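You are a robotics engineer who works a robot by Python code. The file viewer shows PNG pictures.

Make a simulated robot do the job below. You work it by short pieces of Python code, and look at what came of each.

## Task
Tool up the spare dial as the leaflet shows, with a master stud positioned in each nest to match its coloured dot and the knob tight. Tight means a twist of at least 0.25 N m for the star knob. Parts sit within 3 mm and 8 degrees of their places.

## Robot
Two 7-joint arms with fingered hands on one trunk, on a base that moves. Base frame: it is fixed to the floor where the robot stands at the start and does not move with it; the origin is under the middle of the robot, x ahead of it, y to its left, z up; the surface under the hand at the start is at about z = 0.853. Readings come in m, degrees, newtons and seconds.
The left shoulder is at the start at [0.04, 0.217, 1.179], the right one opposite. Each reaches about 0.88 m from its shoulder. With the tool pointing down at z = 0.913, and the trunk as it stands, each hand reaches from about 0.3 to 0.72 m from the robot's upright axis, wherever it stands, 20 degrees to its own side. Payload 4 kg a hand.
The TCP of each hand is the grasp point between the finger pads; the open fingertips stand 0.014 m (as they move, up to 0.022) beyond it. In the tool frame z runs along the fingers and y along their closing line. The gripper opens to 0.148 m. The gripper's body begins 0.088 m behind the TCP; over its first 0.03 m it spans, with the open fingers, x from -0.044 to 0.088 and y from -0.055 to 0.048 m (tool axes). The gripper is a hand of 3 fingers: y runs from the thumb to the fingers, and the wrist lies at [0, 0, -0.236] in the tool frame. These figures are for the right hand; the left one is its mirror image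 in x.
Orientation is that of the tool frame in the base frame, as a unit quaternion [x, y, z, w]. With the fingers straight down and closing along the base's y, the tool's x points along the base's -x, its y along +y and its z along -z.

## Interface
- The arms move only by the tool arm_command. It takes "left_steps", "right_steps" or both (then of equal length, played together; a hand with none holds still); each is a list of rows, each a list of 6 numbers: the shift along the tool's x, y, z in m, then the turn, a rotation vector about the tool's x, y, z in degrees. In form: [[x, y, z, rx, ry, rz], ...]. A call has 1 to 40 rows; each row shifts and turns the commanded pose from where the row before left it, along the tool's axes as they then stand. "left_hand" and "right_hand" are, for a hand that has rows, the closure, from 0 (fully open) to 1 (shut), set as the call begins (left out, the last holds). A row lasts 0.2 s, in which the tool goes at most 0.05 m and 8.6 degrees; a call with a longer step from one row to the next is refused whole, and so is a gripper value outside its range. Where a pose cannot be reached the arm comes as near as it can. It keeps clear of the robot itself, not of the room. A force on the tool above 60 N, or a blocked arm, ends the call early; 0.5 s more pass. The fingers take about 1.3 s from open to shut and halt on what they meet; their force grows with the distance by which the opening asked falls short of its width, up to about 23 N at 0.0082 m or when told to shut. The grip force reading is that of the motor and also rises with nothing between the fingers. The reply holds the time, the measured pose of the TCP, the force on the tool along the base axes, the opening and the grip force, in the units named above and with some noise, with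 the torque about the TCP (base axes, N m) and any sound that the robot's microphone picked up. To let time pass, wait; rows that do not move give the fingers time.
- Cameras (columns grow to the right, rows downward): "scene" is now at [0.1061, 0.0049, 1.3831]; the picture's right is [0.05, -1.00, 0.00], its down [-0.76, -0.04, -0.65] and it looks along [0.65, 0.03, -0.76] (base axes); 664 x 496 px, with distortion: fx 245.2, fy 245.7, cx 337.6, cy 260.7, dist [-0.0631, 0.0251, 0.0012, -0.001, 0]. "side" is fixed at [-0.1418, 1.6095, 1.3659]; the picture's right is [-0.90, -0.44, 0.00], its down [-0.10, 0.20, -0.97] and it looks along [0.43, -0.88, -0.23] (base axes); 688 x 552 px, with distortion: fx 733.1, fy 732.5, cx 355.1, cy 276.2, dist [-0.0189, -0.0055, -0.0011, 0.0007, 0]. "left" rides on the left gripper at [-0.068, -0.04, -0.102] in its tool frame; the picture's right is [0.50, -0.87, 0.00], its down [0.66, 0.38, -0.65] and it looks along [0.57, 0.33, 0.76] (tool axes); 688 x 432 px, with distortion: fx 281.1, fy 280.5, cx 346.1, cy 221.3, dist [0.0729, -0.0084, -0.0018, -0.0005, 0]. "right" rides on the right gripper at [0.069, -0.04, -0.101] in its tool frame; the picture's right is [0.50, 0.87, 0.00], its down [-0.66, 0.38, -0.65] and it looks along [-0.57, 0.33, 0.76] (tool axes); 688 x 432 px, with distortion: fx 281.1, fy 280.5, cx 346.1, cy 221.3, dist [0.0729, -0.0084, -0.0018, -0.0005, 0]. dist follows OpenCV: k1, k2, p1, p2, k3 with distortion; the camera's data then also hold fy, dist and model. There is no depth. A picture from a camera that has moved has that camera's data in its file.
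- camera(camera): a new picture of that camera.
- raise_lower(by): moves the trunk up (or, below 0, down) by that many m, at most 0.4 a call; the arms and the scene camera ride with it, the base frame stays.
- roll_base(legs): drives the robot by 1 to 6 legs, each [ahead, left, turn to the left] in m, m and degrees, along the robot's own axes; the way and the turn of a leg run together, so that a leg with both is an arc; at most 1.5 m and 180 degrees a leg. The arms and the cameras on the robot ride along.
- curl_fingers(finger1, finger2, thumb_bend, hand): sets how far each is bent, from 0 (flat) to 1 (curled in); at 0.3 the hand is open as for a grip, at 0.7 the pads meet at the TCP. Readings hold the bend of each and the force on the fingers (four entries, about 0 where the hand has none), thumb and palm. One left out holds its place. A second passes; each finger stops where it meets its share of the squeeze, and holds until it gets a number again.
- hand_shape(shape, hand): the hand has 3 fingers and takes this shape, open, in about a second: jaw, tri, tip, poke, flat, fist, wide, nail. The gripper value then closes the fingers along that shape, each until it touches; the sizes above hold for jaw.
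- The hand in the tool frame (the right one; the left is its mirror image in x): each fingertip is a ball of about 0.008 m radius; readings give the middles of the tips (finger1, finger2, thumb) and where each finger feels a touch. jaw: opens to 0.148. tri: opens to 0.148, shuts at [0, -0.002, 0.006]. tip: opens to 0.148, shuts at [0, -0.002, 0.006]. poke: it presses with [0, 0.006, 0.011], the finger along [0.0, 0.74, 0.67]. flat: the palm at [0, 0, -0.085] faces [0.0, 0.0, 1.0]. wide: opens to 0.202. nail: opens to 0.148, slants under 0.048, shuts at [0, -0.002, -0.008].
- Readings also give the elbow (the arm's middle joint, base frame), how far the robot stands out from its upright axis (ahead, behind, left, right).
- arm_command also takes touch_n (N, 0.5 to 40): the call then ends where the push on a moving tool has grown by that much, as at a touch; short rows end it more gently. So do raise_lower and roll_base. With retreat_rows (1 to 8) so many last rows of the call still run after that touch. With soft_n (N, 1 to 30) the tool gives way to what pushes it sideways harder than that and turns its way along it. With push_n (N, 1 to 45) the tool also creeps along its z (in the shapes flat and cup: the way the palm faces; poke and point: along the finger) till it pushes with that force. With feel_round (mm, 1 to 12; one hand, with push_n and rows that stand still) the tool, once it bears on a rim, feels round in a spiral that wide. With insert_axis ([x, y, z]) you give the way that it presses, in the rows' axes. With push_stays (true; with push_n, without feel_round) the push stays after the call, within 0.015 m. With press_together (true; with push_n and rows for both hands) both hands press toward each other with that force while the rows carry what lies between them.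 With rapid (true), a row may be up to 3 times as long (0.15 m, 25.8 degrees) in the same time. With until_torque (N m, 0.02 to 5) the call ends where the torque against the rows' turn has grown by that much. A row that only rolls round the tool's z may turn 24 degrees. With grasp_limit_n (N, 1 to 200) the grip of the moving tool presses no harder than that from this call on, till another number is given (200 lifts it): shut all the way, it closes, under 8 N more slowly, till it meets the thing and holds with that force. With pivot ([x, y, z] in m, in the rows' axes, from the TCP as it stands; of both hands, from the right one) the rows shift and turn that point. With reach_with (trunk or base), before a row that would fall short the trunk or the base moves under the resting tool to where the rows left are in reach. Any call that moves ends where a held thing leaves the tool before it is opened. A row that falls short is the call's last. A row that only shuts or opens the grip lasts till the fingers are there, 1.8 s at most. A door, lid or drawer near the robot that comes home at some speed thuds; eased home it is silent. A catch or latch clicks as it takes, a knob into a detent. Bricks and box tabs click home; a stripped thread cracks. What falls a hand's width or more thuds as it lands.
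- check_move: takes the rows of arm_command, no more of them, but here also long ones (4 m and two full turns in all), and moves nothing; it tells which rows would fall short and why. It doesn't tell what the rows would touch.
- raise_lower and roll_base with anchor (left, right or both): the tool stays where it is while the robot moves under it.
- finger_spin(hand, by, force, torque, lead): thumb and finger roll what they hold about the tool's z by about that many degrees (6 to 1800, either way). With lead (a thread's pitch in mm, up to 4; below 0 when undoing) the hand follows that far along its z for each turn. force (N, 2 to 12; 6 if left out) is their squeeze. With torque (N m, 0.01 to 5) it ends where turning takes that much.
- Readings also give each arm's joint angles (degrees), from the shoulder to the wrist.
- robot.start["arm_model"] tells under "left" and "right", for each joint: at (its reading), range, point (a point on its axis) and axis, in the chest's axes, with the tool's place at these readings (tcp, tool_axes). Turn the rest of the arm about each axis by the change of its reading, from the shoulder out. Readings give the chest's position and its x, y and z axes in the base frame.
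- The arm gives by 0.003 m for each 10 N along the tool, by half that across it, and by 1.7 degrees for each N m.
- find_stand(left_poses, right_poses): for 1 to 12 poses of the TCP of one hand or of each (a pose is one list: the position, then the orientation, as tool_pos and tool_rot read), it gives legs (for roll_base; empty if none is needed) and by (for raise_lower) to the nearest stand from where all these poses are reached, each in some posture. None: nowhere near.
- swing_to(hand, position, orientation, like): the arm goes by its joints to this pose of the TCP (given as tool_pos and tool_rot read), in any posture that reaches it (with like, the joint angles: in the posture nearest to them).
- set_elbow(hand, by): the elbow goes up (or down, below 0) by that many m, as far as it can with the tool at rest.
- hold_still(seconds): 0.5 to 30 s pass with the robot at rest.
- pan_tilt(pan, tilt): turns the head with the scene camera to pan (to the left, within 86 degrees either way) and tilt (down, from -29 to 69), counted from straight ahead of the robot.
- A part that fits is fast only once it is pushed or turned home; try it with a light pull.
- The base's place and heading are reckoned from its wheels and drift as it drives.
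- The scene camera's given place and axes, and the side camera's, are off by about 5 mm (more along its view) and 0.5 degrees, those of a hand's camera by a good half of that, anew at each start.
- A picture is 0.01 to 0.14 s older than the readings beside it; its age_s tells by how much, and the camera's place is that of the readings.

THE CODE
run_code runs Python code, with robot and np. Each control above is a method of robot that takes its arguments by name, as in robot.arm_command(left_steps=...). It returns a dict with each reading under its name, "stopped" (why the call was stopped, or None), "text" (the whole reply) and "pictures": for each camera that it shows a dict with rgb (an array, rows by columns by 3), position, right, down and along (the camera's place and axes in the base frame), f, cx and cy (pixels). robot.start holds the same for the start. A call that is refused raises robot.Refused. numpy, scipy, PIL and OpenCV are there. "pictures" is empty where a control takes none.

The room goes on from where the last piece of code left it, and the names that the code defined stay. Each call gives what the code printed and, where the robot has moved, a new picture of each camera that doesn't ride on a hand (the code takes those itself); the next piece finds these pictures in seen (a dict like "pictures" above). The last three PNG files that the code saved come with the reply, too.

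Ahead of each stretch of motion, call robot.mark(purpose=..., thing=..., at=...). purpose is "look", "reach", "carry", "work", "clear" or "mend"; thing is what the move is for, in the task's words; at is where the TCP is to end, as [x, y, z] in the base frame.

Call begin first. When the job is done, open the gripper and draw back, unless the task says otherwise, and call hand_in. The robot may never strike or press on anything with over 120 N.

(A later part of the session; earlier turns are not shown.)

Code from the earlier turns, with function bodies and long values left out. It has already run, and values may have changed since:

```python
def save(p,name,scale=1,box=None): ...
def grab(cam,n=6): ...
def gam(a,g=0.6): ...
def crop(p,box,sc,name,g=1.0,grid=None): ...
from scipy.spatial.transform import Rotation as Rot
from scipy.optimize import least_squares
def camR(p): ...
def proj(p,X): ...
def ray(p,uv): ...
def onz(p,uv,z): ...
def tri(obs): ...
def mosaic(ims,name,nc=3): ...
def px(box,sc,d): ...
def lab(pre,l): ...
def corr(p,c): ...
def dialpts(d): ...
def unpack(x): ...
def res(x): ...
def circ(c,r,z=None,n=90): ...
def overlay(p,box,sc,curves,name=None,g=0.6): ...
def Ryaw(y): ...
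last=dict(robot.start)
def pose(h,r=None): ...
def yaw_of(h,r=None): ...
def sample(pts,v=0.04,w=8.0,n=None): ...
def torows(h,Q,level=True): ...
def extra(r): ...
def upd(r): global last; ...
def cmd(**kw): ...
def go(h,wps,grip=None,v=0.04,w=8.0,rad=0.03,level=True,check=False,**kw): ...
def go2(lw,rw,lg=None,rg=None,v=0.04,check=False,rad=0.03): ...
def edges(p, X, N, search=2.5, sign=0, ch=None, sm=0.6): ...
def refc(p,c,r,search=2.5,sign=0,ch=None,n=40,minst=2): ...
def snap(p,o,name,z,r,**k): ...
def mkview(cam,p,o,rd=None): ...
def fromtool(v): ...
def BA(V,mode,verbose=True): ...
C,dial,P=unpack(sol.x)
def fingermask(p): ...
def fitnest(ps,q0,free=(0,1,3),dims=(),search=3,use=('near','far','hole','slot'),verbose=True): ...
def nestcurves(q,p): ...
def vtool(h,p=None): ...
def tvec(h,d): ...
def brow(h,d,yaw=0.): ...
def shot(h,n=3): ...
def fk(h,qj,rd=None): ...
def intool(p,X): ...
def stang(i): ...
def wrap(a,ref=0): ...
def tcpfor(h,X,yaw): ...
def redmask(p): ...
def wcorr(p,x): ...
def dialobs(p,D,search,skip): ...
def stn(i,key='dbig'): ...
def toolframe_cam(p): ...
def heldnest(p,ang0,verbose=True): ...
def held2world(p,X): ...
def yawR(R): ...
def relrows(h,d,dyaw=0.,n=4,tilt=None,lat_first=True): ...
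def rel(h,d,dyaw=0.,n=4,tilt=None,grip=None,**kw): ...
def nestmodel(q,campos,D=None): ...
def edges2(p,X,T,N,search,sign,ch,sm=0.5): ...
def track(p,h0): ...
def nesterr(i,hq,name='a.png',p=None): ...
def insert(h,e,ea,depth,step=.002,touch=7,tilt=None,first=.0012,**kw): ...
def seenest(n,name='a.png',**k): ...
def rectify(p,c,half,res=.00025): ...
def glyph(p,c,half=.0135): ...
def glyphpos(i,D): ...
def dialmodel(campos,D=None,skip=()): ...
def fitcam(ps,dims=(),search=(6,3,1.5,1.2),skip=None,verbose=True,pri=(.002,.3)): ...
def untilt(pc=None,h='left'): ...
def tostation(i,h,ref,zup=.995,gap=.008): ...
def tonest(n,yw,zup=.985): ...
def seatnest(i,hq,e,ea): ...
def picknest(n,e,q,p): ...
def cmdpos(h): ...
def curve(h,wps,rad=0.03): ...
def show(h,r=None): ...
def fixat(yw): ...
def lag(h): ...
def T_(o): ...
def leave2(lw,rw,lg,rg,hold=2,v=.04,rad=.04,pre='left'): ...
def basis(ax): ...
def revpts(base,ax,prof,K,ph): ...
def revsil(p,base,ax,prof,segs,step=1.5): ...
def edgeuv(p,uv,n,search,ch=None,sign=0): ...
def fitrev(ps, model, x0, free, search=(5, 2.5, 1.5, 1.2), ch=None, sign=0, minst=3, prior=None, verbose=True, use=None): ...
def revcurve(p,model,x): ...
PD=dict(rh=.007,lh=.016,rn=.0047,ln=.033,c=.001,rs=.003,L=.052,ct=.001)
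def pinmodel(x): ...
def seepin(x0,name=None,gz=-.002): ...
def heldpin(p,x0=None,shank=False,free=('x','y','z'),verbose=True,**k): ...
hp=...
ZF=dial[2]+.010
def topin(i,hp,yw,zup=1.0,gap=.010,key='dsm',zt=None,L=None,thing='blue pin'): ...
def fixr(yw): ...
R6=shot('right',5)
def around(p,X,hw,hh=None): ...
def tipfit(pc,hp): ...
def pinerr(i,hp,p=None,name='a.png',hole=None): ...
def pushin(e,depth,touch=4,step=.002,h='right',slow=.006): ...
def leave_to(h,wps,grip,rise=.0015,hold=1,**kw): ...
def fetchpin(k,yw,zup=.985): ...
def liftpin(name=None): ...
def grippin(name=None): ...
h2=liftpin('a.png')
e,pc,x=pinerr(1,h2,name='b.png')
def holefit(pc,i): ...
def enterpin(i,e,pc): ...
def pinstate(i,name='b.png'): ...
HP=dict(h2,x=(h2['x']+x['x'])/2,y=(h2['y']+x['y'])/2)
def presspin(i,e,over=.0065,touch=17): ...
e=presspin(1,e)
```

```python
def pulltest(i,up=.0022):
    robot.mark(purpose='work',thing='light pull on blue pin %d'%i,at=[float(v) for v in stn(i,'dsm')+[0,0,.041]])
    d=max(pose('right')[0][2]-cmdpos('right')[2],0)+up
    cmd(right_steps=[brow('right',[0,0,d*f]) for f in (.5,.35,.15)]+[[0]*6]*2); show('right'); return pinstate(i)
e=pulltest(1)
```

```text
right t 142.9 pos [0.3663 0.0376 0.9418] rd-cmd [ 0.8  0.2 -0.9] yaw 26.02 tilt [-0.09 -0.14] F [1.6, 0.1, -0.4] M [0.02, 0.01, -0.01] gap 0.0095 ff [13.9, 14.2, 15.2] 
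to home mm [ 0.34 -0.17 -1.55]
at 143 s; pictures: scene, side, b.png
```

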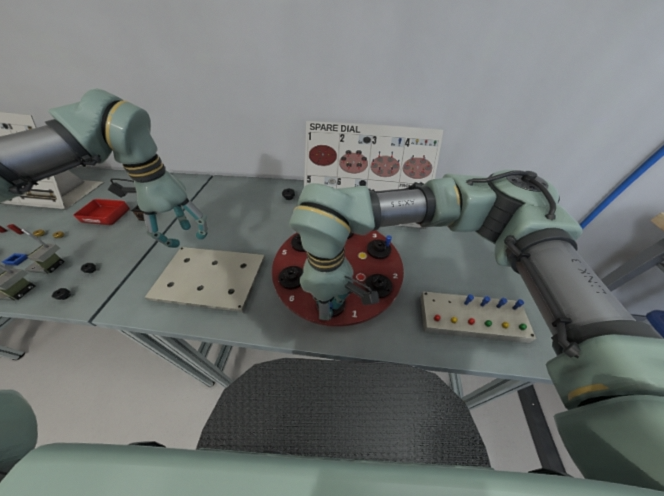

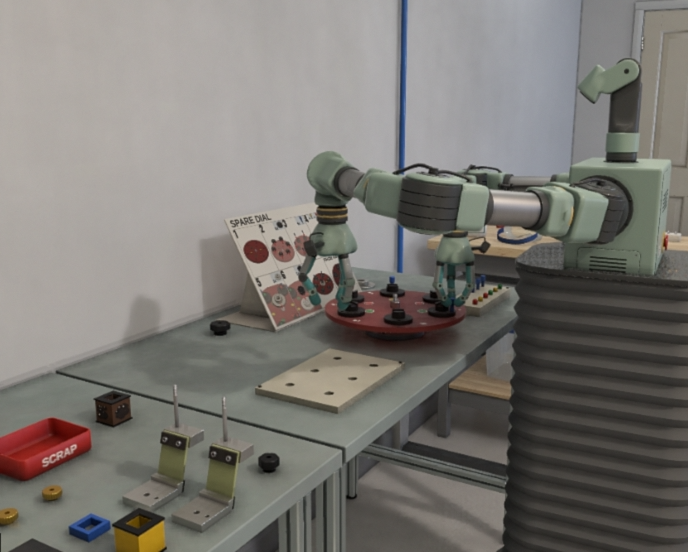

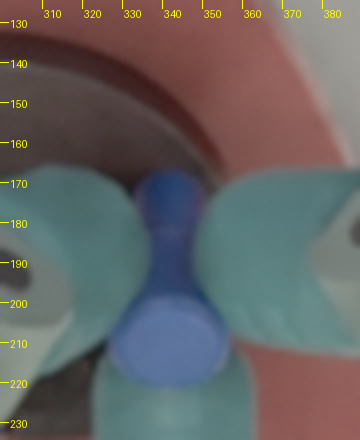

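```python
cmd(right_steps=[brow('right',[0,0,.0015])]+[[0]*6]*3); show('right'); e=pinstate(1)
```

```text
right t 144.3 pos [0.3664 0.0374 0.9421] rd-cmd [ 0.5  0.1 -2.1] yaw 26.02 tilt [-0.09 -0.14] F [-0.8, -0.2, -5.8] M [0.01, 0.0, -0.02] gap 0.0096 ff [19.1, 17.8, 19.9] 
to home mm [ 0.31  0.05 -1.81]
at 144 s; pictures: scene, side, b.png
```

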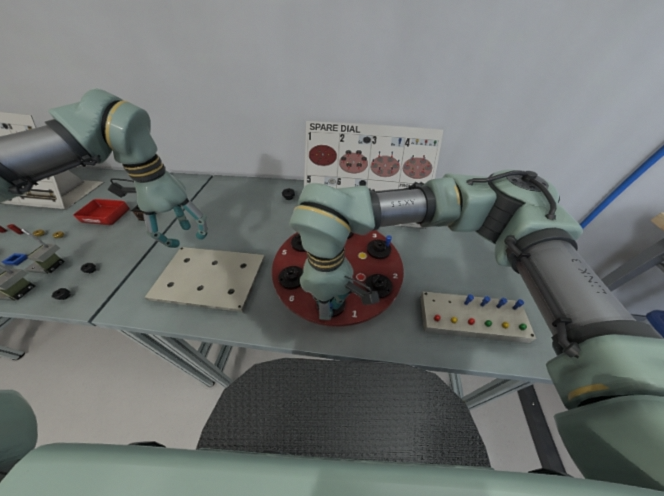

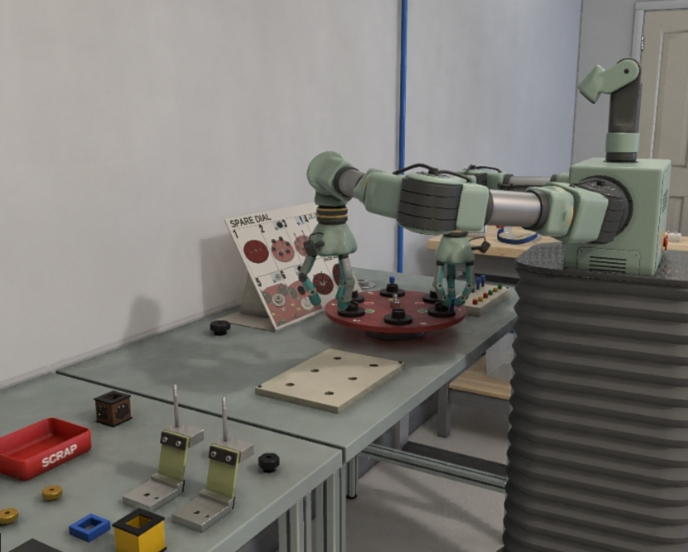

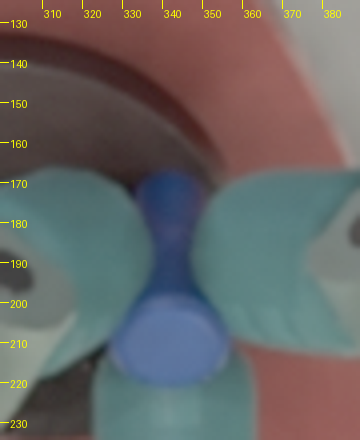

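```python
def getpin(k,yw,zup=.985):
    x=fetchpin(k,yw,zup); e,x,p=seepin(x,None,gz=.003)
    if np.linalg.norm(e[:2])>.002 or abs(e[2])>.0015:
        rel('right',e*.8,n=1); e,x,p=seepin(x,None,gz=.003)
    return grippin('a.png')
def fetchpin(k,yw,zup=.985):
    t=P['pin%d'%k]+[.0008,.002,0]; p=cmdpos('right'); y0=yaw_of('right')
    robot.mark(purpose='reach',thing='blue pin',at=[float(t[0]),float(t[1]),.896])
    leave_to('right',[[p[0],p[1],zup,y0],[t[0],t[1],zup-.01,yw],[t[0],t[1],.922,yw]],.82,rise=.0001,hold=2)
    X=P['pin%d'%k]; e,x,p=seepin(dict(x=X[0],y=X[1]+.002,z=.896),None,gz=.0012)
    ez=.8955-cmdpos('right')[2]; e[2]=.3*e[2]+.7*ez
    rel('right',e+lag('right'),n=3)
    return x
def fixr(yw): return np.array([-.001,0,.0015])
h3=getpin(3,70.)
topin(2,h3,86.,zup=.998,gap=.016)
e,pc,x=pinerr(2,h3,name='b.png')
```

```text
15 every row is in reach
right t 148.9 pos [ 0.4322 -0.2957  0.9218] rd-cmd [-0.1  0.1  0. ] yaw 70.21 tilt [0.35 0.1 ] F [0.2, -0.1, -0.4] M [-0.01, -0.04, -0.02] gap 0.0272 ff [0.0, 0.0, 0.1] 
{'x': 0.4303, 'y': -0.296, 'z': 0.8956} n 60 res 0.10
err mm [ -1.11  -1.41 -25.77] vt-rd [-0.9  1.5  0.8]
right t 149.8 pos [ 0.4323 -0.2975  0.8969] rd-cmd [ 1.  -0.5  1.2] yaw 70.05 tilt [0.35 0.1 ] F [-0.4, 0.4, 0.3] M [-0.01, 0.01, 0.02] gap 0.0272 ff [0.1, 0.0, 0.0] 
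{'x': 0.4308, 'y': -0.295, 'z': 0.8957} n 60 res 0.35
err mm [-1.64  1.81  1.04] vt-rd [0.  1.1 0.7]
right t 150.4 pos [ 0.4308 -0.2976  0.8965] rd-cmd [ 0.8 -1.8  0.1] yaw 70.21 tilt [0.35 0.1 ] F [0.3, 0.8, -0.2] M [0.0, 0.01, 0.0] gap 0.0272 ff [0.0, 0.0, 0.1] 
{'x': 0.4299, 'y': -0.2962, 'z': 0.8958} n 65 res 0.29
err mm [0.35 0.21 0.77] vt-rd [-1.3  1.5  1.5]
right t 151.8 pos [ 0.431  -0.2977  0.8964] rd-cmd [ 1.  -1.7  0.3] yaw 70.05 tilt [0.35 0.1 ] F [-0.1, 0.8, -0.4] M [0.01, -0.02, 0.0] gap 0.0105 ff [18.2, 17.9, 18.2] 
right t 153.1 pos [ 0.4296 -0.2961  0.9332] rd-cmd [-0.2 -0.2  2. ] yaw 70.05 tilt [0.35 0.1 ] F [-0.4, -0.1, 0.1] M [-0.02, 0.0, 0.02] gap 0.0105 ff [18.5, 18.1, 18.4] 
{'x': -0.0017, 'y': 0.0003, 'z': 0.0015} n 13 res 0.08
9 every row is in reach 86.0
right t 155.4 pos [ 0.4334 -0.0925  0.9788] rd-cmd [ 2.   1.4 -0.5] yaw 85.87 tilt [-0.16  0.01] F [0.3, 0.6, -0.4] M [0.0, 0.01, -0.01] gap 0.0105 ff [18.2, 18.6, 17.8] 
cam fix mm [ 0.2 -0.7  0.8] deg [-0.04 -0.13 -0.04] rim:0.20 dot1:0.09 dot2:0.08 dot3:0.06 dot4:0.18 dot5:0.18 g2:0.24 g6:0.13
{'x': -0.0002, 'y': 0.0002} n 23 res 0.19
err mm [ -1.45  -2.39 -16.52] fix [-1.4 -0.5  2.4] tip-vs-head 1.56 -0.04
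at 155 s; pictures: scene, side, a.png, b.png
```

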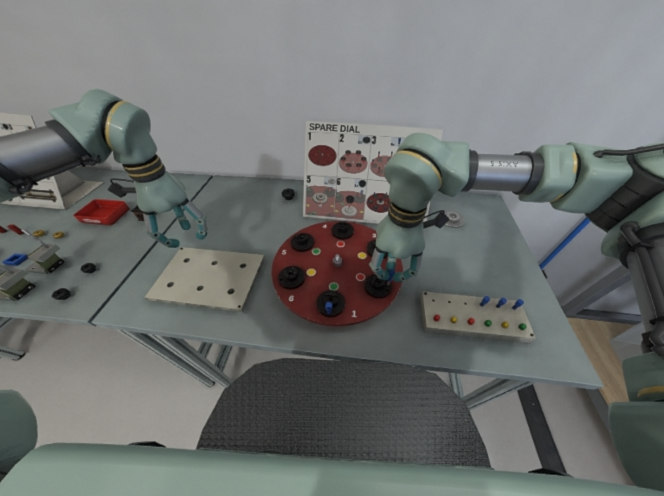

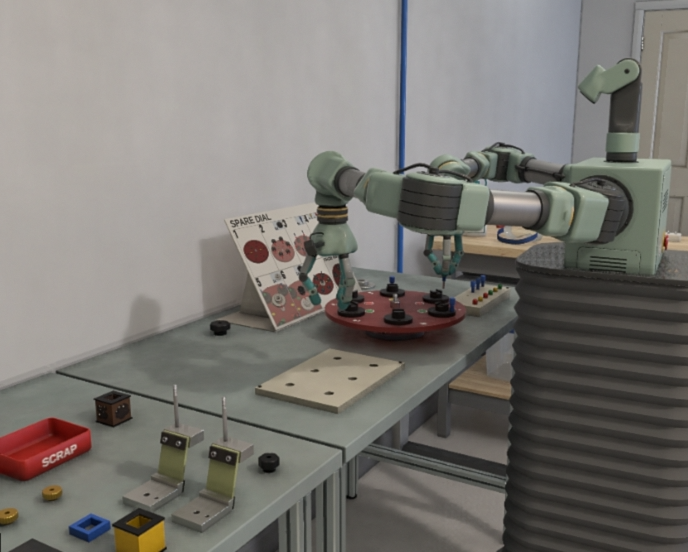

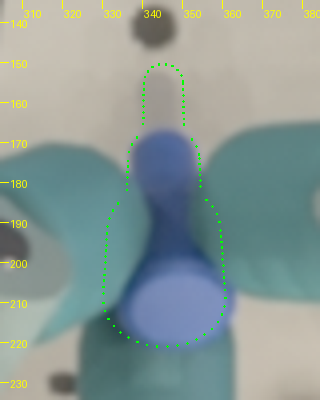

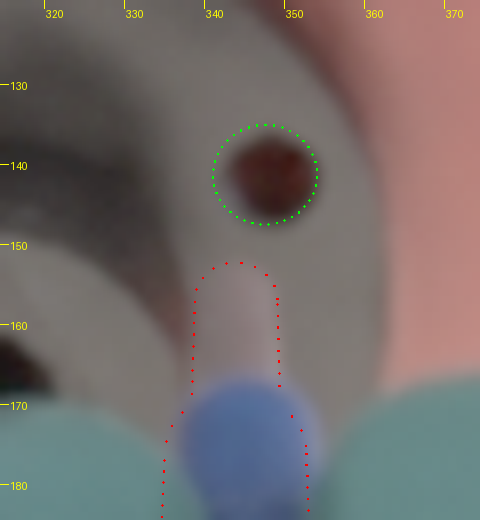

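```python
def headu(p):
    a=(p['rgb']/255.)**2.2; b=(a[...,2]-a[...,1])/(a[...,2]+a[...,1]+1e-3); us=[]
    for v in range(207,215):
        w=np.clip((b[v,320:370]-.12)/.12,0,1); us.append((w*np.arange(320,370)).sum()/w.sum())
    return np.mean(us)
def pinlean(pc,x):
    tc=toolframe_cam(pc); tip=np.array([x['x'],x['y'],x['z']-PD['L']]); top0=np.array([x['x'],x['y'],x['z']]); r=np.array(tc['right']); r[2]=0
    u0=proj(tc,top0)[0,0]; du=proj(tc,top0+r*.001)[0,0]-u0; s=(headu(pc)-u0)/du*.001; top=top0+r*s
    print('lean deg %.2f'%np.degrees(s/PD['L'])); return held2world(pc,tip),held2world(pc,top),top,s/PD['L']
def enterpin(i,e,pc,x):
    global HP
    tip,top,toph,ln=pinlean(pc,x); HP=dict(x,x=toph[0],y=toph[1])
    a=(top-tip)/np.linalg.norm(top-tip); rv=np.cross(a,[0,0,1.])*.85 if abs(ln)>np.radians(.8) else np.zeros(3)
    d=(holefit(pc,i)-stn(i,'dsm')); d[2]=0; e=e+.6*d+lag('right')-np.cross(rv,tip-pc['vt'][0]); g=-e[2]
    rows=relrows('right',[e[0],e[1],-(g-.004)],0,3,rv); R=Rot.from_rotvec(rv).as_matrix()@pose('right')[1]
    rows+=[[float(v) for v in np.r_[R.T@[0,0,-s],0,0,0]] for s in (.002,.0015,.0015,.0015,.0015,.002,.002,.002)]
    robot.mark(purpose='carry',thing='blue pin into nest %d'%i,at=[float(v) for v in stn(i,'dsm')+[0,0,.04]])
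    cmd(right_steps=rows,touch_n=5); show('right'); return pinstate(i)
e=enterpin(2,e,pc,x)
```

```text
lean deg 2.10
right t 158.0 pos [ 0.4331 -0.0923  0.9612] rd-cmd [0.6 2.5 0.4] yaw 85.87 tilt [-1.4  -0.68] F [0.1, 0.1, 2.5] M [0.01, -0.04, 0.02] gap 0.0105 ff [19.3, 19.4, 18.7] stop: stopped in row 10 (right hand): the force on the tool changed by as much as was asked; the
to home mm [ -0.23  -0.02 -21.07]
at 158 s; pictures: scene, side, b.png
```

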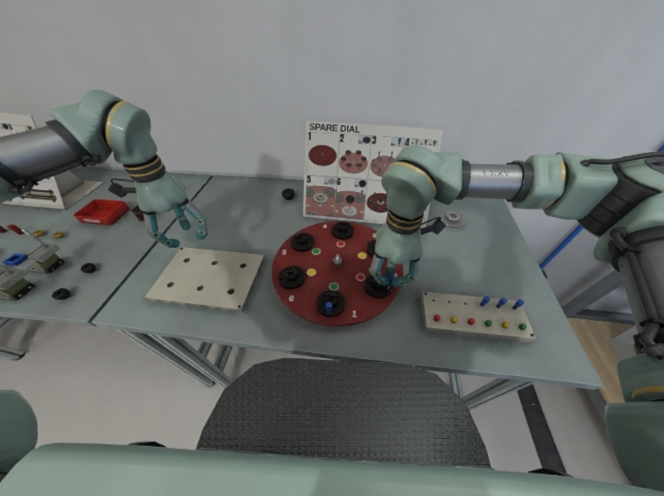

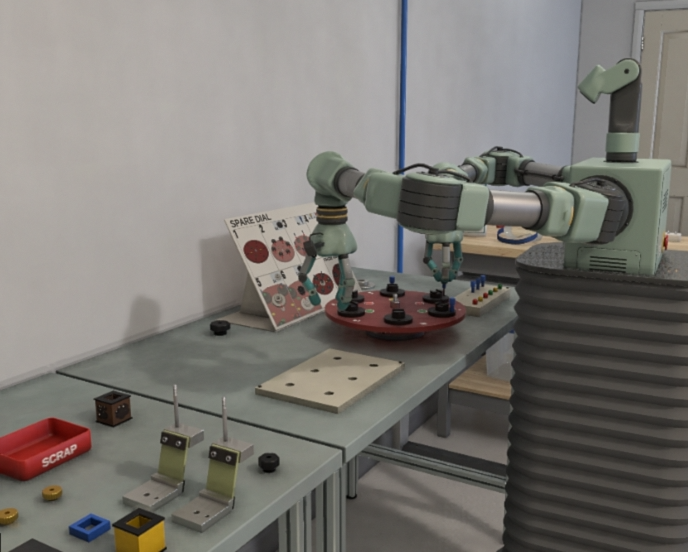

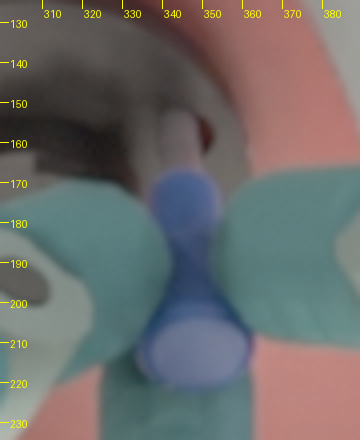

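```python
pc0=pc; x0_=x
e2,pc,x=pinerr(2,h3,name='a.png'); print(pinlean(pc,x)); print(pc['vt'][1][:,2],pc0['vt'][1][:,2],pc['right'])
c=holefit(pc0,2)
mosaic([overlay(q,(325,125,370,175),12,[circ(stn(2,'dsm'),.0042,ZF,40),circ(stn(2,'dsm'),.0032,ZF-.001,40)],None,.55) for q in (pc0,pc)],'b.png',2)
```

```text
cam fix mm [-0.8 -0.8 -0.3] deg [-0.1   0.01 -0.02] rim:0.21 dot1:0.17 dot3:0.07 dot4:0.18 dot5:0.18 g2:0.28 g6:0.14
{'x': 0.0001, 'y': 0.0003} n 15 res 0.29
err mm [-0.91 -0.54  2.19] fix [-0.7 -2.2  1.3] tip-vs-head 1.84 -0.03
lean deg 2.23
(array([ 0.431 , -0.095 ,  0.9089]), array([ 0.4303, -0.0953,  0.9641]), array([-0.001 ,  0.0021,  0.0015]), np.float64(0.03888040285304565))
[-0.0212 -0.0124 -0.9997] [-0.0023 -0.0002 -1.    ] [-0.9004 -0.4342  0.0283]
cell 540 600
at 158 s; pictures: a.png, b.png
```

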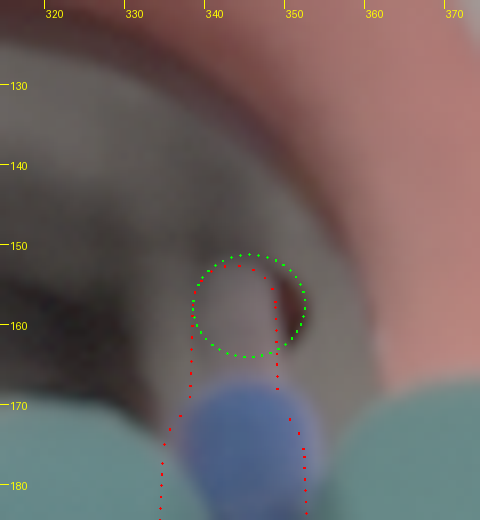

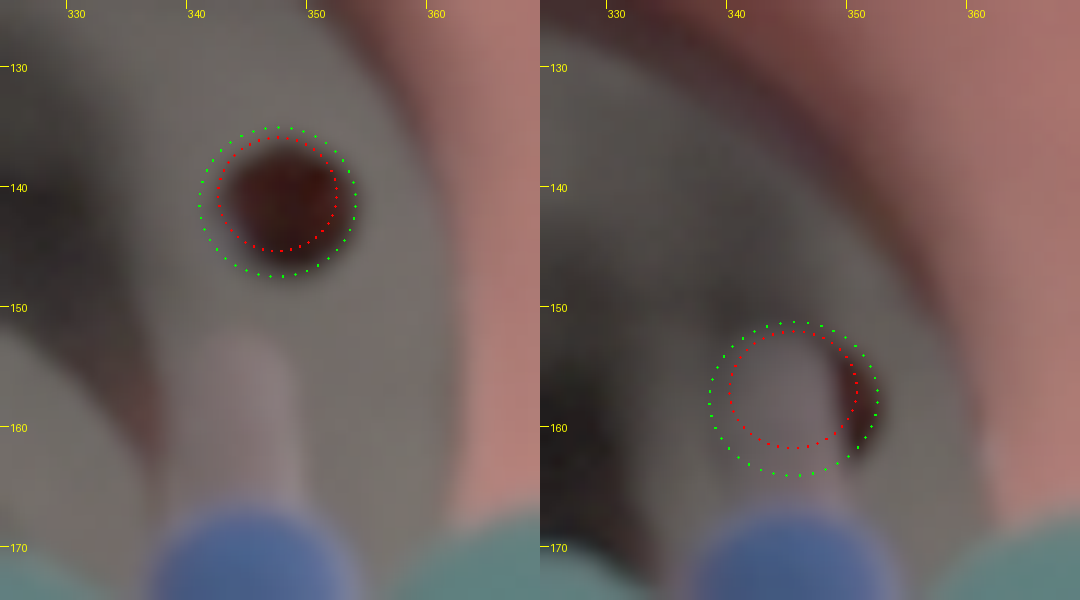

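```python
rows=[brow('right',[-.0009,-.0002,.0006]),brow('right',[-.0007,-.0002,0])]+[brow('right',[0,0,-s]) for s in (.001,.0015,.0015,.0015,.002,.002)]
cmd(right_steps=rows,touch_n=5); show('right'); e=pinstate(2)
```

```text
right t 160.0 pos [ 0.4306 -0.0941  0.9543] rd-cmd [-0.4  0.9  2.1] yaw 85.95 tilt [-1.4  -0.68] F [-0.3, 0.3, 4.5] M [-0.01, -0.01, 0.0] gap 0.0105 ff [19.4, 19.8, 18.8] 
to home mm [  1.65  -0.2  -13.48]
at 160 s; pictures: scene, side, b.png
```

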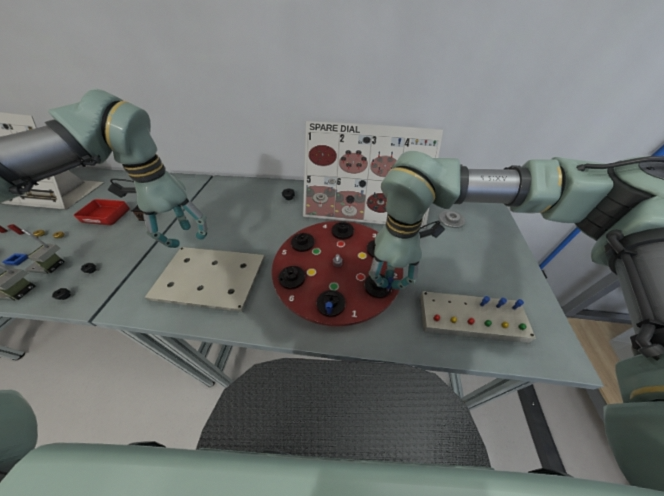

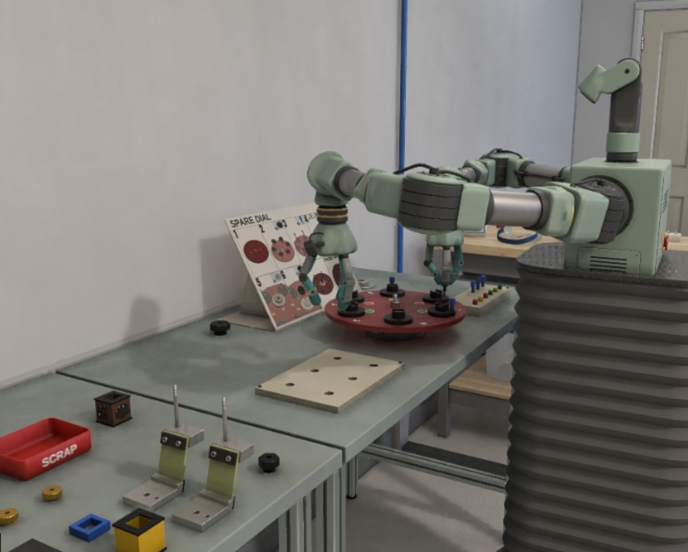

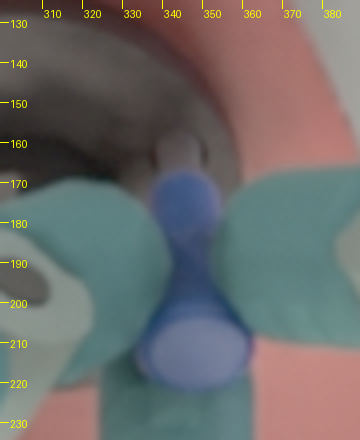

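```python
e=presspin(2,e*[.8,.8,1],over=.0055)
if abs(e[2])<.0015: e=pulltest(2,.003)
```

```text
right t 162.7 pos [ 0.4325 -0.0943  0.9421] rd-cmd [0.9 1.1 7.2] yaw 85.87 tilt [-1.32 -0.6 ] F [-0.3, -1.2, 12.5] M [-0.01, 0.03, -0.03] gap 0.0109 ff [22.3, 23.8, 22.9] 
to home mm [ 0.89  0.22 -0.44]
right t 163.8 pos [ 0.4322 -0.0935  0.942 ] rd-cmd [ 0.6  1.5 -3.2] yaw 85.70 tilt [-1.49 -0.76] F [-0.2, 2.1, -9.1] M [0.04, -0.02, -0.01] gap 0.0105 ff [19.0, 20.1, 19.0] 
to home mm [ 0.85  0.53 -2.05]
at 164 s; pictures: scene, side, b.png
```

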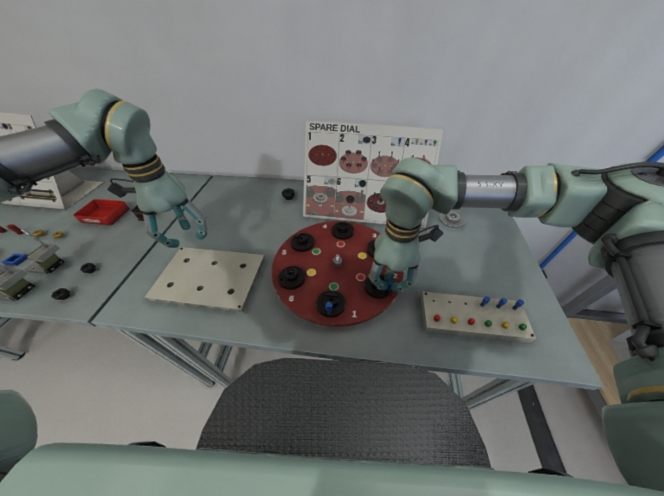

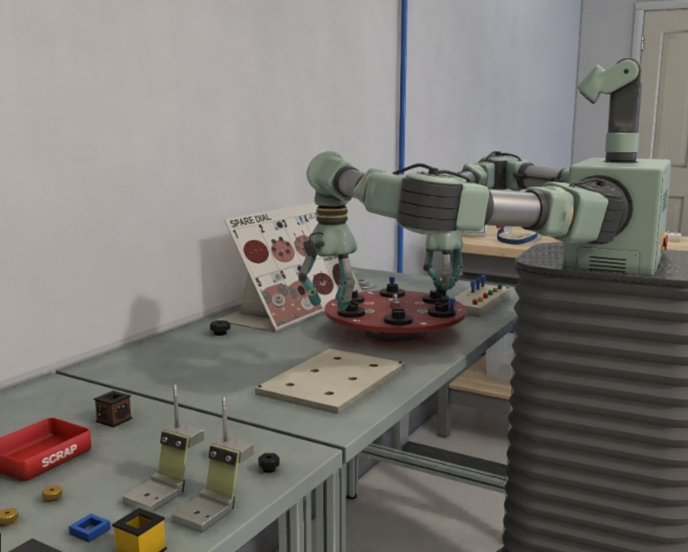

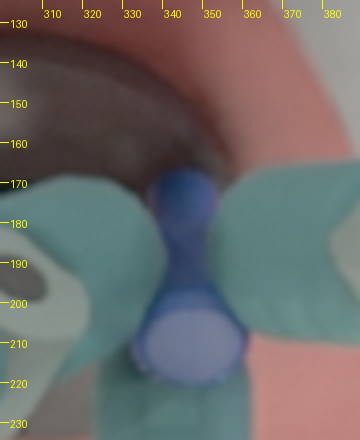

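```python
def pulltest(i):
    robot.mark(purpose='work',thing='light pull on blue pin %d'%i,at=[float(v) for v in stn(i,'dsm')+[0,0,.041]])
    d=.9435-cmdpos('right')[2]
    cmd(right_steps=[brow('right',[0,0,d*f]) for f in (.5,.35,.15)]+[[0]*6]*2); show('right'); return pinstate(i)
def getpin(k,yw,zup=.985):
    x=fetchpin(k,yw,zup); e,x,p=seepin(x,None,gz=.0025)
    if np.linalg.norm(e[:2])>.0016 or abs(e[2])>.0018:
        rel('right',e*.8,n=1); e,x,p=seepin(x,None,gz=.0025)
    return grippin(None)
h4p=getpin(4,70.)
topin(4,h4p,86.,zup=1.015,gap=.016)
e,pc,x=pinerr(4,h4p,name='b.png'); _=pinlean(pc,x); _=holefit(pc,4)
```

```text
13 every row is in reach
right t 167.6 pos [ 0.43   -0.3364  0.9229] rd-cmd [-0.9 -0.4  0.8] yaw 70.37 tilt [ 0.07 -0.09] F [-0.7, -0.1, 0.2] M [0.0, -0.01, -0.01] gap 0.0275 ff [0.1, 0.0, 0.0] 
{'x': 0.4283, 'y': -0.3356, 'z': 0.8956} n 60 res 0.16
err mm [ -1.77   0.38 -26.6 ] vt-rd [0.  0.8 0.5]
right t 168.8 pos [ 0.4287 -0.336   0.8959] rd-cmd [0.3 0.  0.6] yaw 70.37 tilt [ 0.07 -0.09] F [0.7, 0.2, -0.7] M [-0.01, 0.04, 0.0] gap 0.0275 ff [0.1, 0.0, 0.0] 
{'x': 0.4274, 'y': -0.3349, 'z': 0.8959} n 59 res 0.29
err mm [-0.07 -0.28  1.65] vt-rd [-1.3  1.8  0.9]
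right t 170.4 pos [ 0.4288 -0.3362  0.8956] rd-cmd [ 0.1 -0.2  0.3] yaw 70.37 tilt [ 0.07 -0.09] F [-0.4, -0.2, 0.3] M [0.05, 0.02, 0.03] gap 0.0111 ff [12.3, 12.2, 12.4] 
right t 171.7 pos [ 0.4285 -0.3373  0.9302] rd-cmd [-0.2 -1.3 -0.1] yaw 70.37 tilt [ 0.07 -0.09] F [0.5, 0.3, 0.3] M [0.0, 0.01, -0.02] gap 0.011 ff [12.0, 12.0, 12.6] 
{'x': -0.0006, 'y': 0.0003, 'z': 0.0015} n 13 res 0.04
15 right hand would fall short: row 13, 14 (row 13: the arm is stretched; short by 0.006 m and 0.0 degrees; no clear posture reaches the last pose from here; it does with the base 0.1 m ahead and 0.0 to the left; it does with the tool turned by [-2.0, -30.0, 0.0] degrees about the base axes; with reach_with the robot looks for a place from which the rows are in reach) 86.0
Traceback (most recent call last):
  File "code71", line 12, in <module>
    topin(4,h4p,86.,zup=1.015,gap=.016)
    ~~~~~^^^^^^^^^^^^^^^^^^^^^^^^^^^^^^
  File "code51", line 13, in topin
    if 'every row' not in txt: raise Exception(txt)
                               ^^^^^^^^^^^^^^^^^^^^
Exception: right hand would fall short: row 13, 14 (row 13: the arm is stretched; short by 0.006 m and 0.0 degrees; no clear posture reaches the last pose from here; it does with the base 0.1 m ahead and 0.0 to the left; it does with the tool turned by [-2.0, -30.0, 0.0] degrees about the base axes; with reach_with the robot looks for a place from which the rows are in reach)
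at 172 s; pictures: scene, side
```

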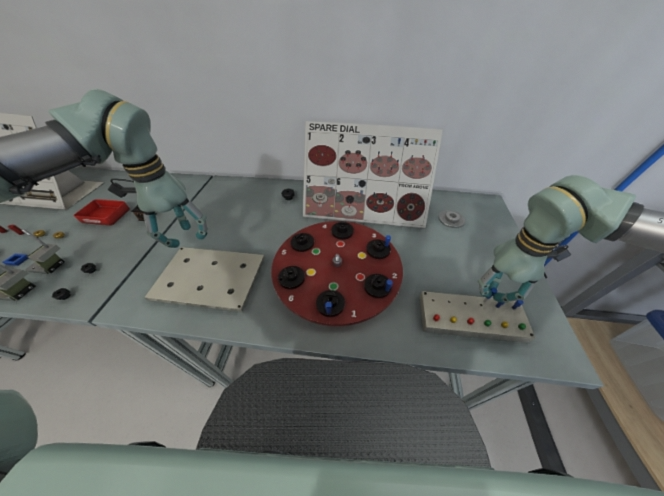

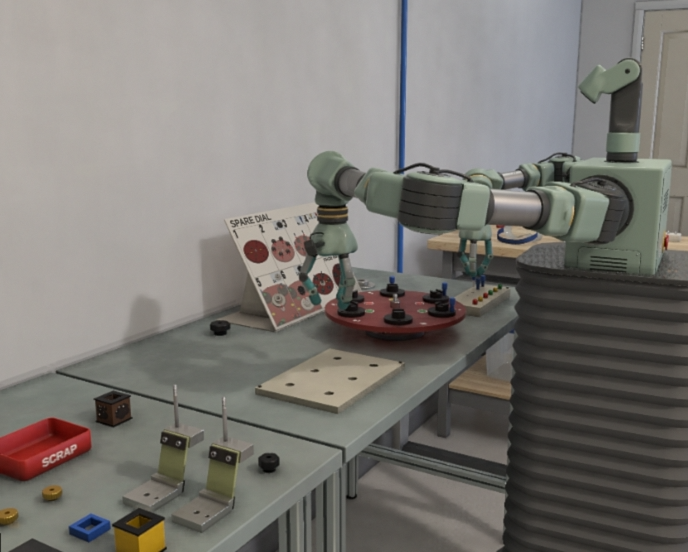

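```python
S5=corr(grab('scene',6),C['scene']); D5=corr(grab('side',6),C['side'])
out=[(198,445),(205,425),(218,400),(235,378),(255,363),(280,358),(335,358),(400,362),(432,372),(455,392),(472,420),(485,450)]
for z in (1.0,1.03,1.06):
    W=onz(S5,out,z); print(z,W[[0,2,4,6,8,10],:2].round(3).tolist())
cv=[np.concatenate([onz(S5,out,z)]) for z in (1.0,1.03,1.06)]
overlay(D5,(440,200,688,552),3,cv,'a.png',.6)
crop(S5,(90,310,610,470),2,'b.png',.5,50)
print(onz(S5,[(140,331),(220,343),(400,363),(560,382)],.842))
print(last['stands out'],last['chest position'])
```

```text
1.0 [[0.111, 0.185], [0.164, 0.178], [0.22, 0.138], [0.235, 0.013], [0.221, -0.138], [0.159, -0.182]]
1.03 [[0.11, 0.171], [0.16, 0.165], [0.211, 0.128], [0.225, 0.012], [0.212, -0.127], [0.155, -0.168]]
1.06 [[0.11, 0.157], [0.155, 0.151], [0.202, 0.117], [0.215, 0.011], [0.203, -0.116], [0.15, -0.154]]
[[ 0.3209  0.4949  0.842 ]
 [ 0.3054  0.2867  0.842 ]
 [ 0.2844 -0.1262  0.842 ]
 [ 0.2591 -0.4677  0.842 ]]
[0.564, 0.276, 0.584, 0.603] [0.0046, -0.0001, 1.1832]
at 172 s; pictures: a.png, b.png
```

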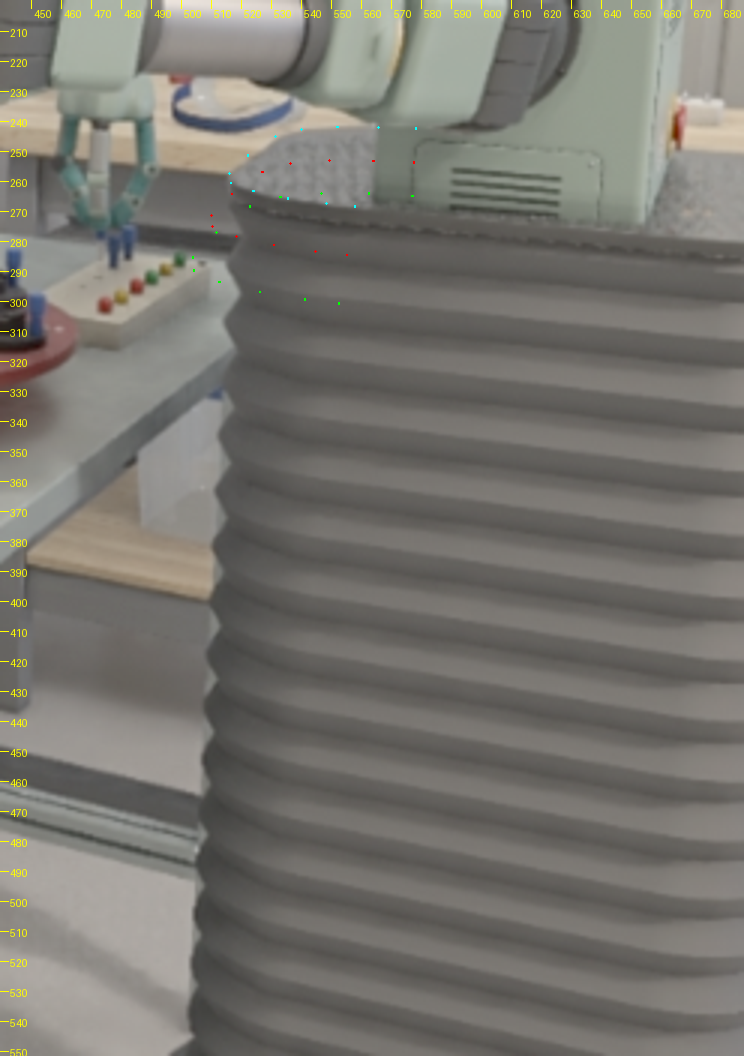

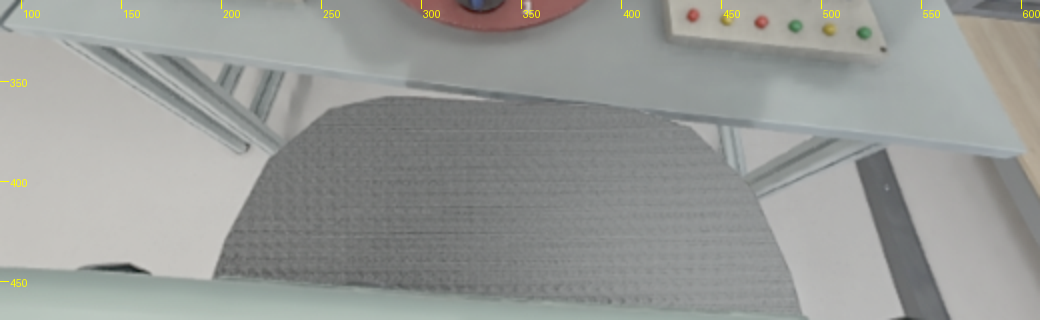

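```python
robot.mark(purpose='carry',thing='blue pin to nest 4 (roll closer for reach)',at=[.469,-.337,.93])
r=upd(robot.roll_base(legs=[[.04,0,0]])); show('right'); show('left'); print(r['robot x, y, heading'],r['chest position'])
Rr=shot('right'); Lr=shot('left'); Sr=corr(grab('scene',6),C['scene'])
_=fitcam([Lr],pri=(.006,.6)); _=fitcam([Rr],pri=(.006,.6)); _=fitcam([Sr],pri=(.006,.6)); _=fitcam([S5],pri=(.006,.6))
```

```text
right t 173.4 pos [ 0.4655 -0.3358  0.9312] rd-cmd [-1.7  0.3  0.6] yaw 70.21 tilt [ 0.07 -0.09] F [0.2, -0.6, -0.8] M [0.02, 0.01, -0.01] gap 0.011 ff [11.9, 12.1, 12.6] 
left t 173.4 pos [0.5352 0.3794 1.0098] rd-cmd [-1.7 -0.6  0.4] yaw 120.41 tilt [-0.17 -0.3 ] F [-0.2, 0.8, 0.0] M [-0.07, -0.05, -0.01] gap 0.0447 ff [0.0, 0.0, 0.1] 
[0.0404, -0.0001, 0.1] [0.0423, -0.0004, 1.1844]
cam fix mm [-3.8 -0.9  0.6] deg [ 0.35 -0.15  0.14] rim:0.30 dot1:0.17 dot2:0.30 dot4:0.24 dot6:0.08 g3:0.20 g4:0.20 g6:0.19
cam fix mm [ 4.  -3.  -2.3] deg [0.48 0.81 0.19] dot3:0.16 dot5:0.22 g2:0.00
cam fix mm [ 2.4 -0.1 -3. ] deg [ 0.08  0.01 -0.04] rim:0.18 dot1:0.30 dot2:0.30 dot3:0.08 dot4:0.30 dot5:0.30 dot6:0.08 g1:0.10 g2:0.29 g3:0.05 g4:0.19 g5:0.09 g6:0.01
cam fix mm [ 1.9  0.7 -3.4] deg [ 0.02 -0.05 -0.07] rim:0.22 dot1:0.30 dot2:0.30 dot3:0.08 dot4:0.43 dot5:0.29 dot6:0.17 g1:0.09 g2:0.23 g3:0.11 g4:0.21 g5:0.17 g6:0.02
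at 173 s; pictures: scene, side
```

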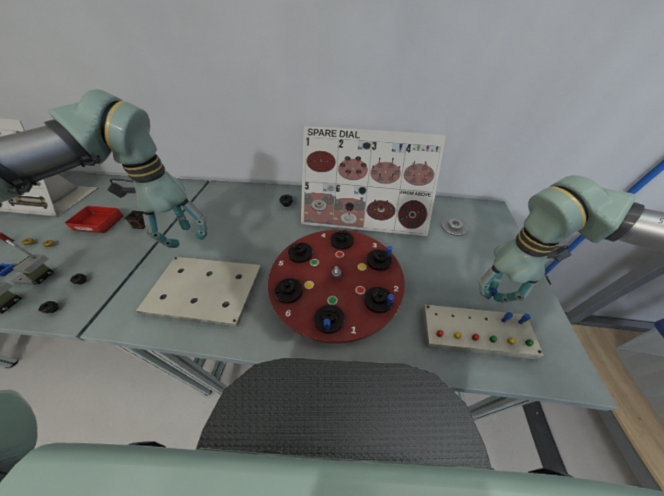

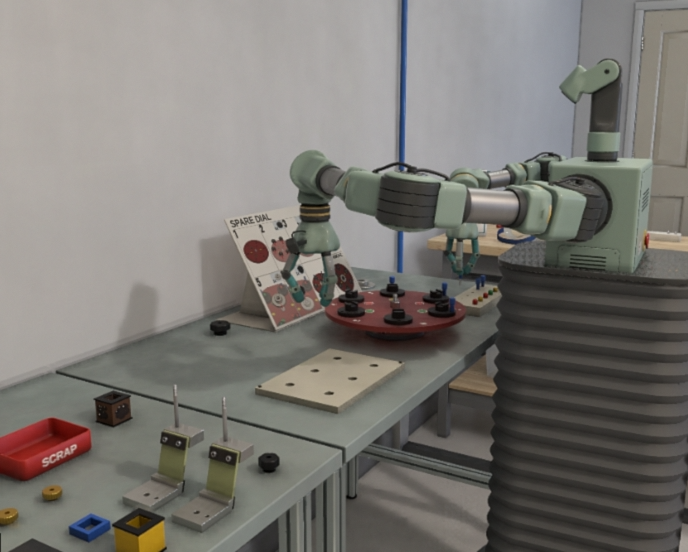

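```python
topin(4,h4p,86.,zup=1.015,gap=.015)
e,pc,x=pinerr(4,h4p,name='b.png'); _=pinlean(pc,x); _=holefit(pc,4); print(last['right_joint angles'])
```

```text
15 every row is in reach 86.0
right t 177.2 pos [0.6607 0.0173 0.9815] rd-cmd [ 1.  -0.8  3.4] yaw 86.19 tilt [ 0.08 -0.08] F [-0.2, 0.0, 1.0] M [-0.03, -0.03, -0.01] gap 0.011 ff [12.7, 11.3, 13.6] 
cam fix mm [ 0.3 -0.9 -0.7] deg [-0.08 -0.14 -0.08] rim:0.28 dot1:0.17 dot2:0.17 dot3:0.07 dot5:0.18 g5:0.03
{'x': 0.0015, 'y': 0.0008} n 23 res 0.07
err mm [ -0.49  -2.75 -17.56] fix [-0.7  0.9  0.8] tip-vs-head 2.1 0.43
lean deg 0.67
[96.3, -3.7, -98.3, 42.9, -113.7, 107.4, 15.6]
at 177 s; pictures: scene, side, b.png
```

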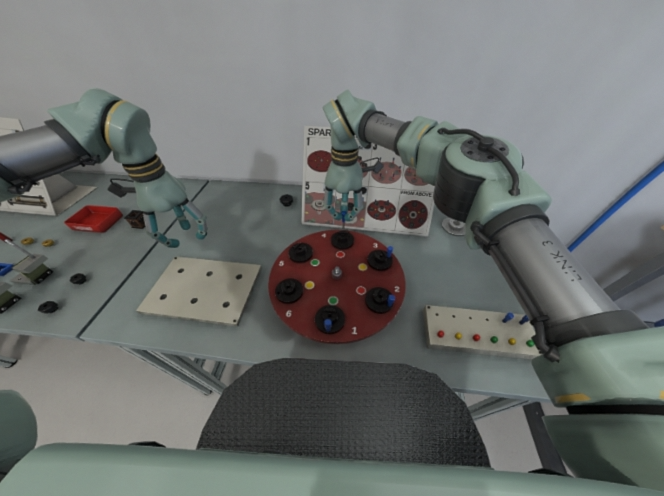

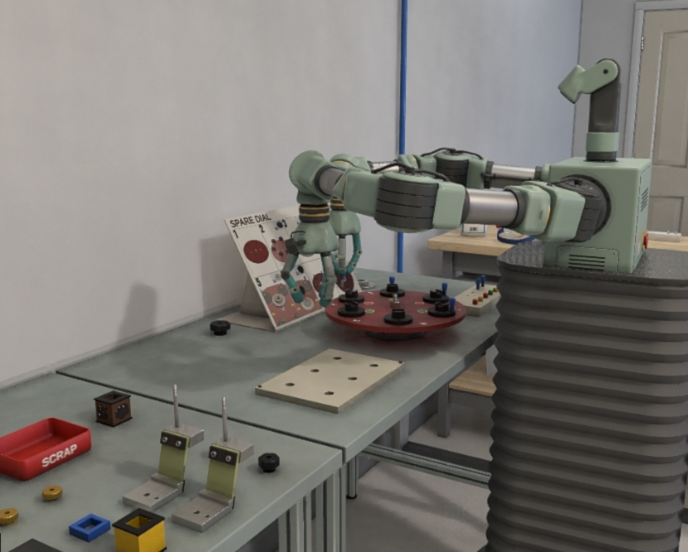

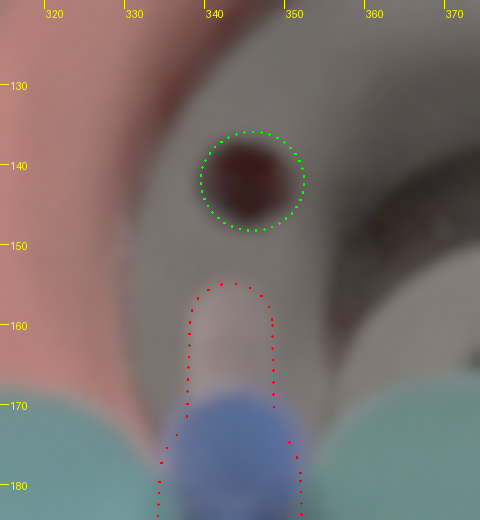

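```python
def neckv(p):
    a=(p['rgb']/255.)**2.2; b=((a[...,2]-a[...,0])/(a[...,2]+a[...,0]+1e-3))[158:178,341:347].mean(1); lo,hi=b[:4].mean(),b[-4:].mean(); m=(lo+hi)/2
    k=np.argmax(b>m); return 158+k-1+(m-b[k-1])/(b[k]-b[k-1])
print(neckv(R6),neckv(pc))
def setz(h,p): h=dict(h); h['z']=.0015+(neckv(p)-neckv(R6))*.001; print('held z',round(h['z'],4)); return h
def approach(i,h,pc,d=np.zeros(3)):
    global HP
    e,pc,x=pinerr(i,h,pc if False else None,name=None) if pc is None else pinerr(i,h,pc,name=None)
    tip,top,toph,ln=pinlean(pc,x); HP=dict(x,x=toph[0],y=toph[1])
    a=(top-tip)/np.linalg.norm(top-tip); rv=np.cross(a,[0,0,1.])*.85 if abs(ln)>np.radians(1.) else np.zeros(3)
    e=e+d+lag('right')-np.cross(rv,tip-pc['vt'][0]); zl=(pose('right')[0]-cmdpos('right'))[2]
    robot.mark(purpose='carry',thing='blue pin into nest %d'%i,at=[float(v) for v in stn(i,'dsm')+[0,0,.04]])
    rel('right',[e[0],e[1],e[2]+.0035+.5*max(zl,0)],n=3,tilt=rv)
    e,pc,x=pinerr(i,h,name='a.png'); e=e+d; g=-e[2]
    k=.8 if np.linalg.norm(e[:2])>.0005 else 0
    rows=[brow('right',[e[0]*k,e[1]*k,-.0006])]; tot=g+.0105-.0006
    st=[.0012,.0015,.0015,.0015]; n=int(np.ceil((tot-sum(st))/.0021)); st+=[(tot-sum(st))/n]*n
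    cmd(right_steps=rows+[brow('right',[0,0,-s]) for s in st],touch_n=5); show('right'); return pinstate(i)
h4p=setz(h4p,pc)
e=approach(4,h4p,None,d=-.0003*np.r_[pc['right'][:2],0])
```

```text
167.43583901815109 168.53197476826196
held z 0.0026
cam fix mm [ 0.3 -0.8 -0.7] deg [-0.09 -0.14 -0.07] rim:0.40 dot1:0.16 dot2:0.17 dot3:0.08 dot5:0.19 g5:0.03
{'x': 0.0009, 'y': 0.0005} n 24 res 0.07
err mm [ -0.78  -2.18 -18.69] fix [-0.7  0.9  0.8] tip-vs-head 1.53 0.14
lean deg 0.64
right t 178.8 pos [0.659  0.0154 0.9662] rd-cmd [-0.8 -0.2  1.6] yaw 86.44 tilt [ 0.08 -0.08] F [0.9, 0.1, 0.2] M [0.03, 0.0, 0.02] gap 0.011 ff [12.7, 11.4, 13.5] 
cam fix mm [-0.7  0.4  0.7] deg [-0.15 -0.02  0.04] rim:0.29 dot1:0.20 dot2:0.17 dot3:0.08 dot5:0.18
{'x': 0.001, 'y': 0.0006} n 24 res 0.06
err mm [ 0.53 -0.33 -4.34] fix [-0.1  0.9  1.8] tip-vs-head 1.61 0.25
right t 180.9 pos [0.6608 0.0163 0.9595] rd-cmd [ 0.2  0.6 -0. ] yaw 86.44 tilt [-0.25 -0.07] F [0.3, 0.2, 1.6] M [0.0, 0.04, 0.0] gap 0.0112 ff [17.9, 16.2, 19.3] stop: stopped in row 8 (right hand): the force on the tool changed by as much as was asked; the 
to home mm [ -0.4    0.04 -20.36]
at 181 s; pictures: scene, side, a.png, b.png
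```

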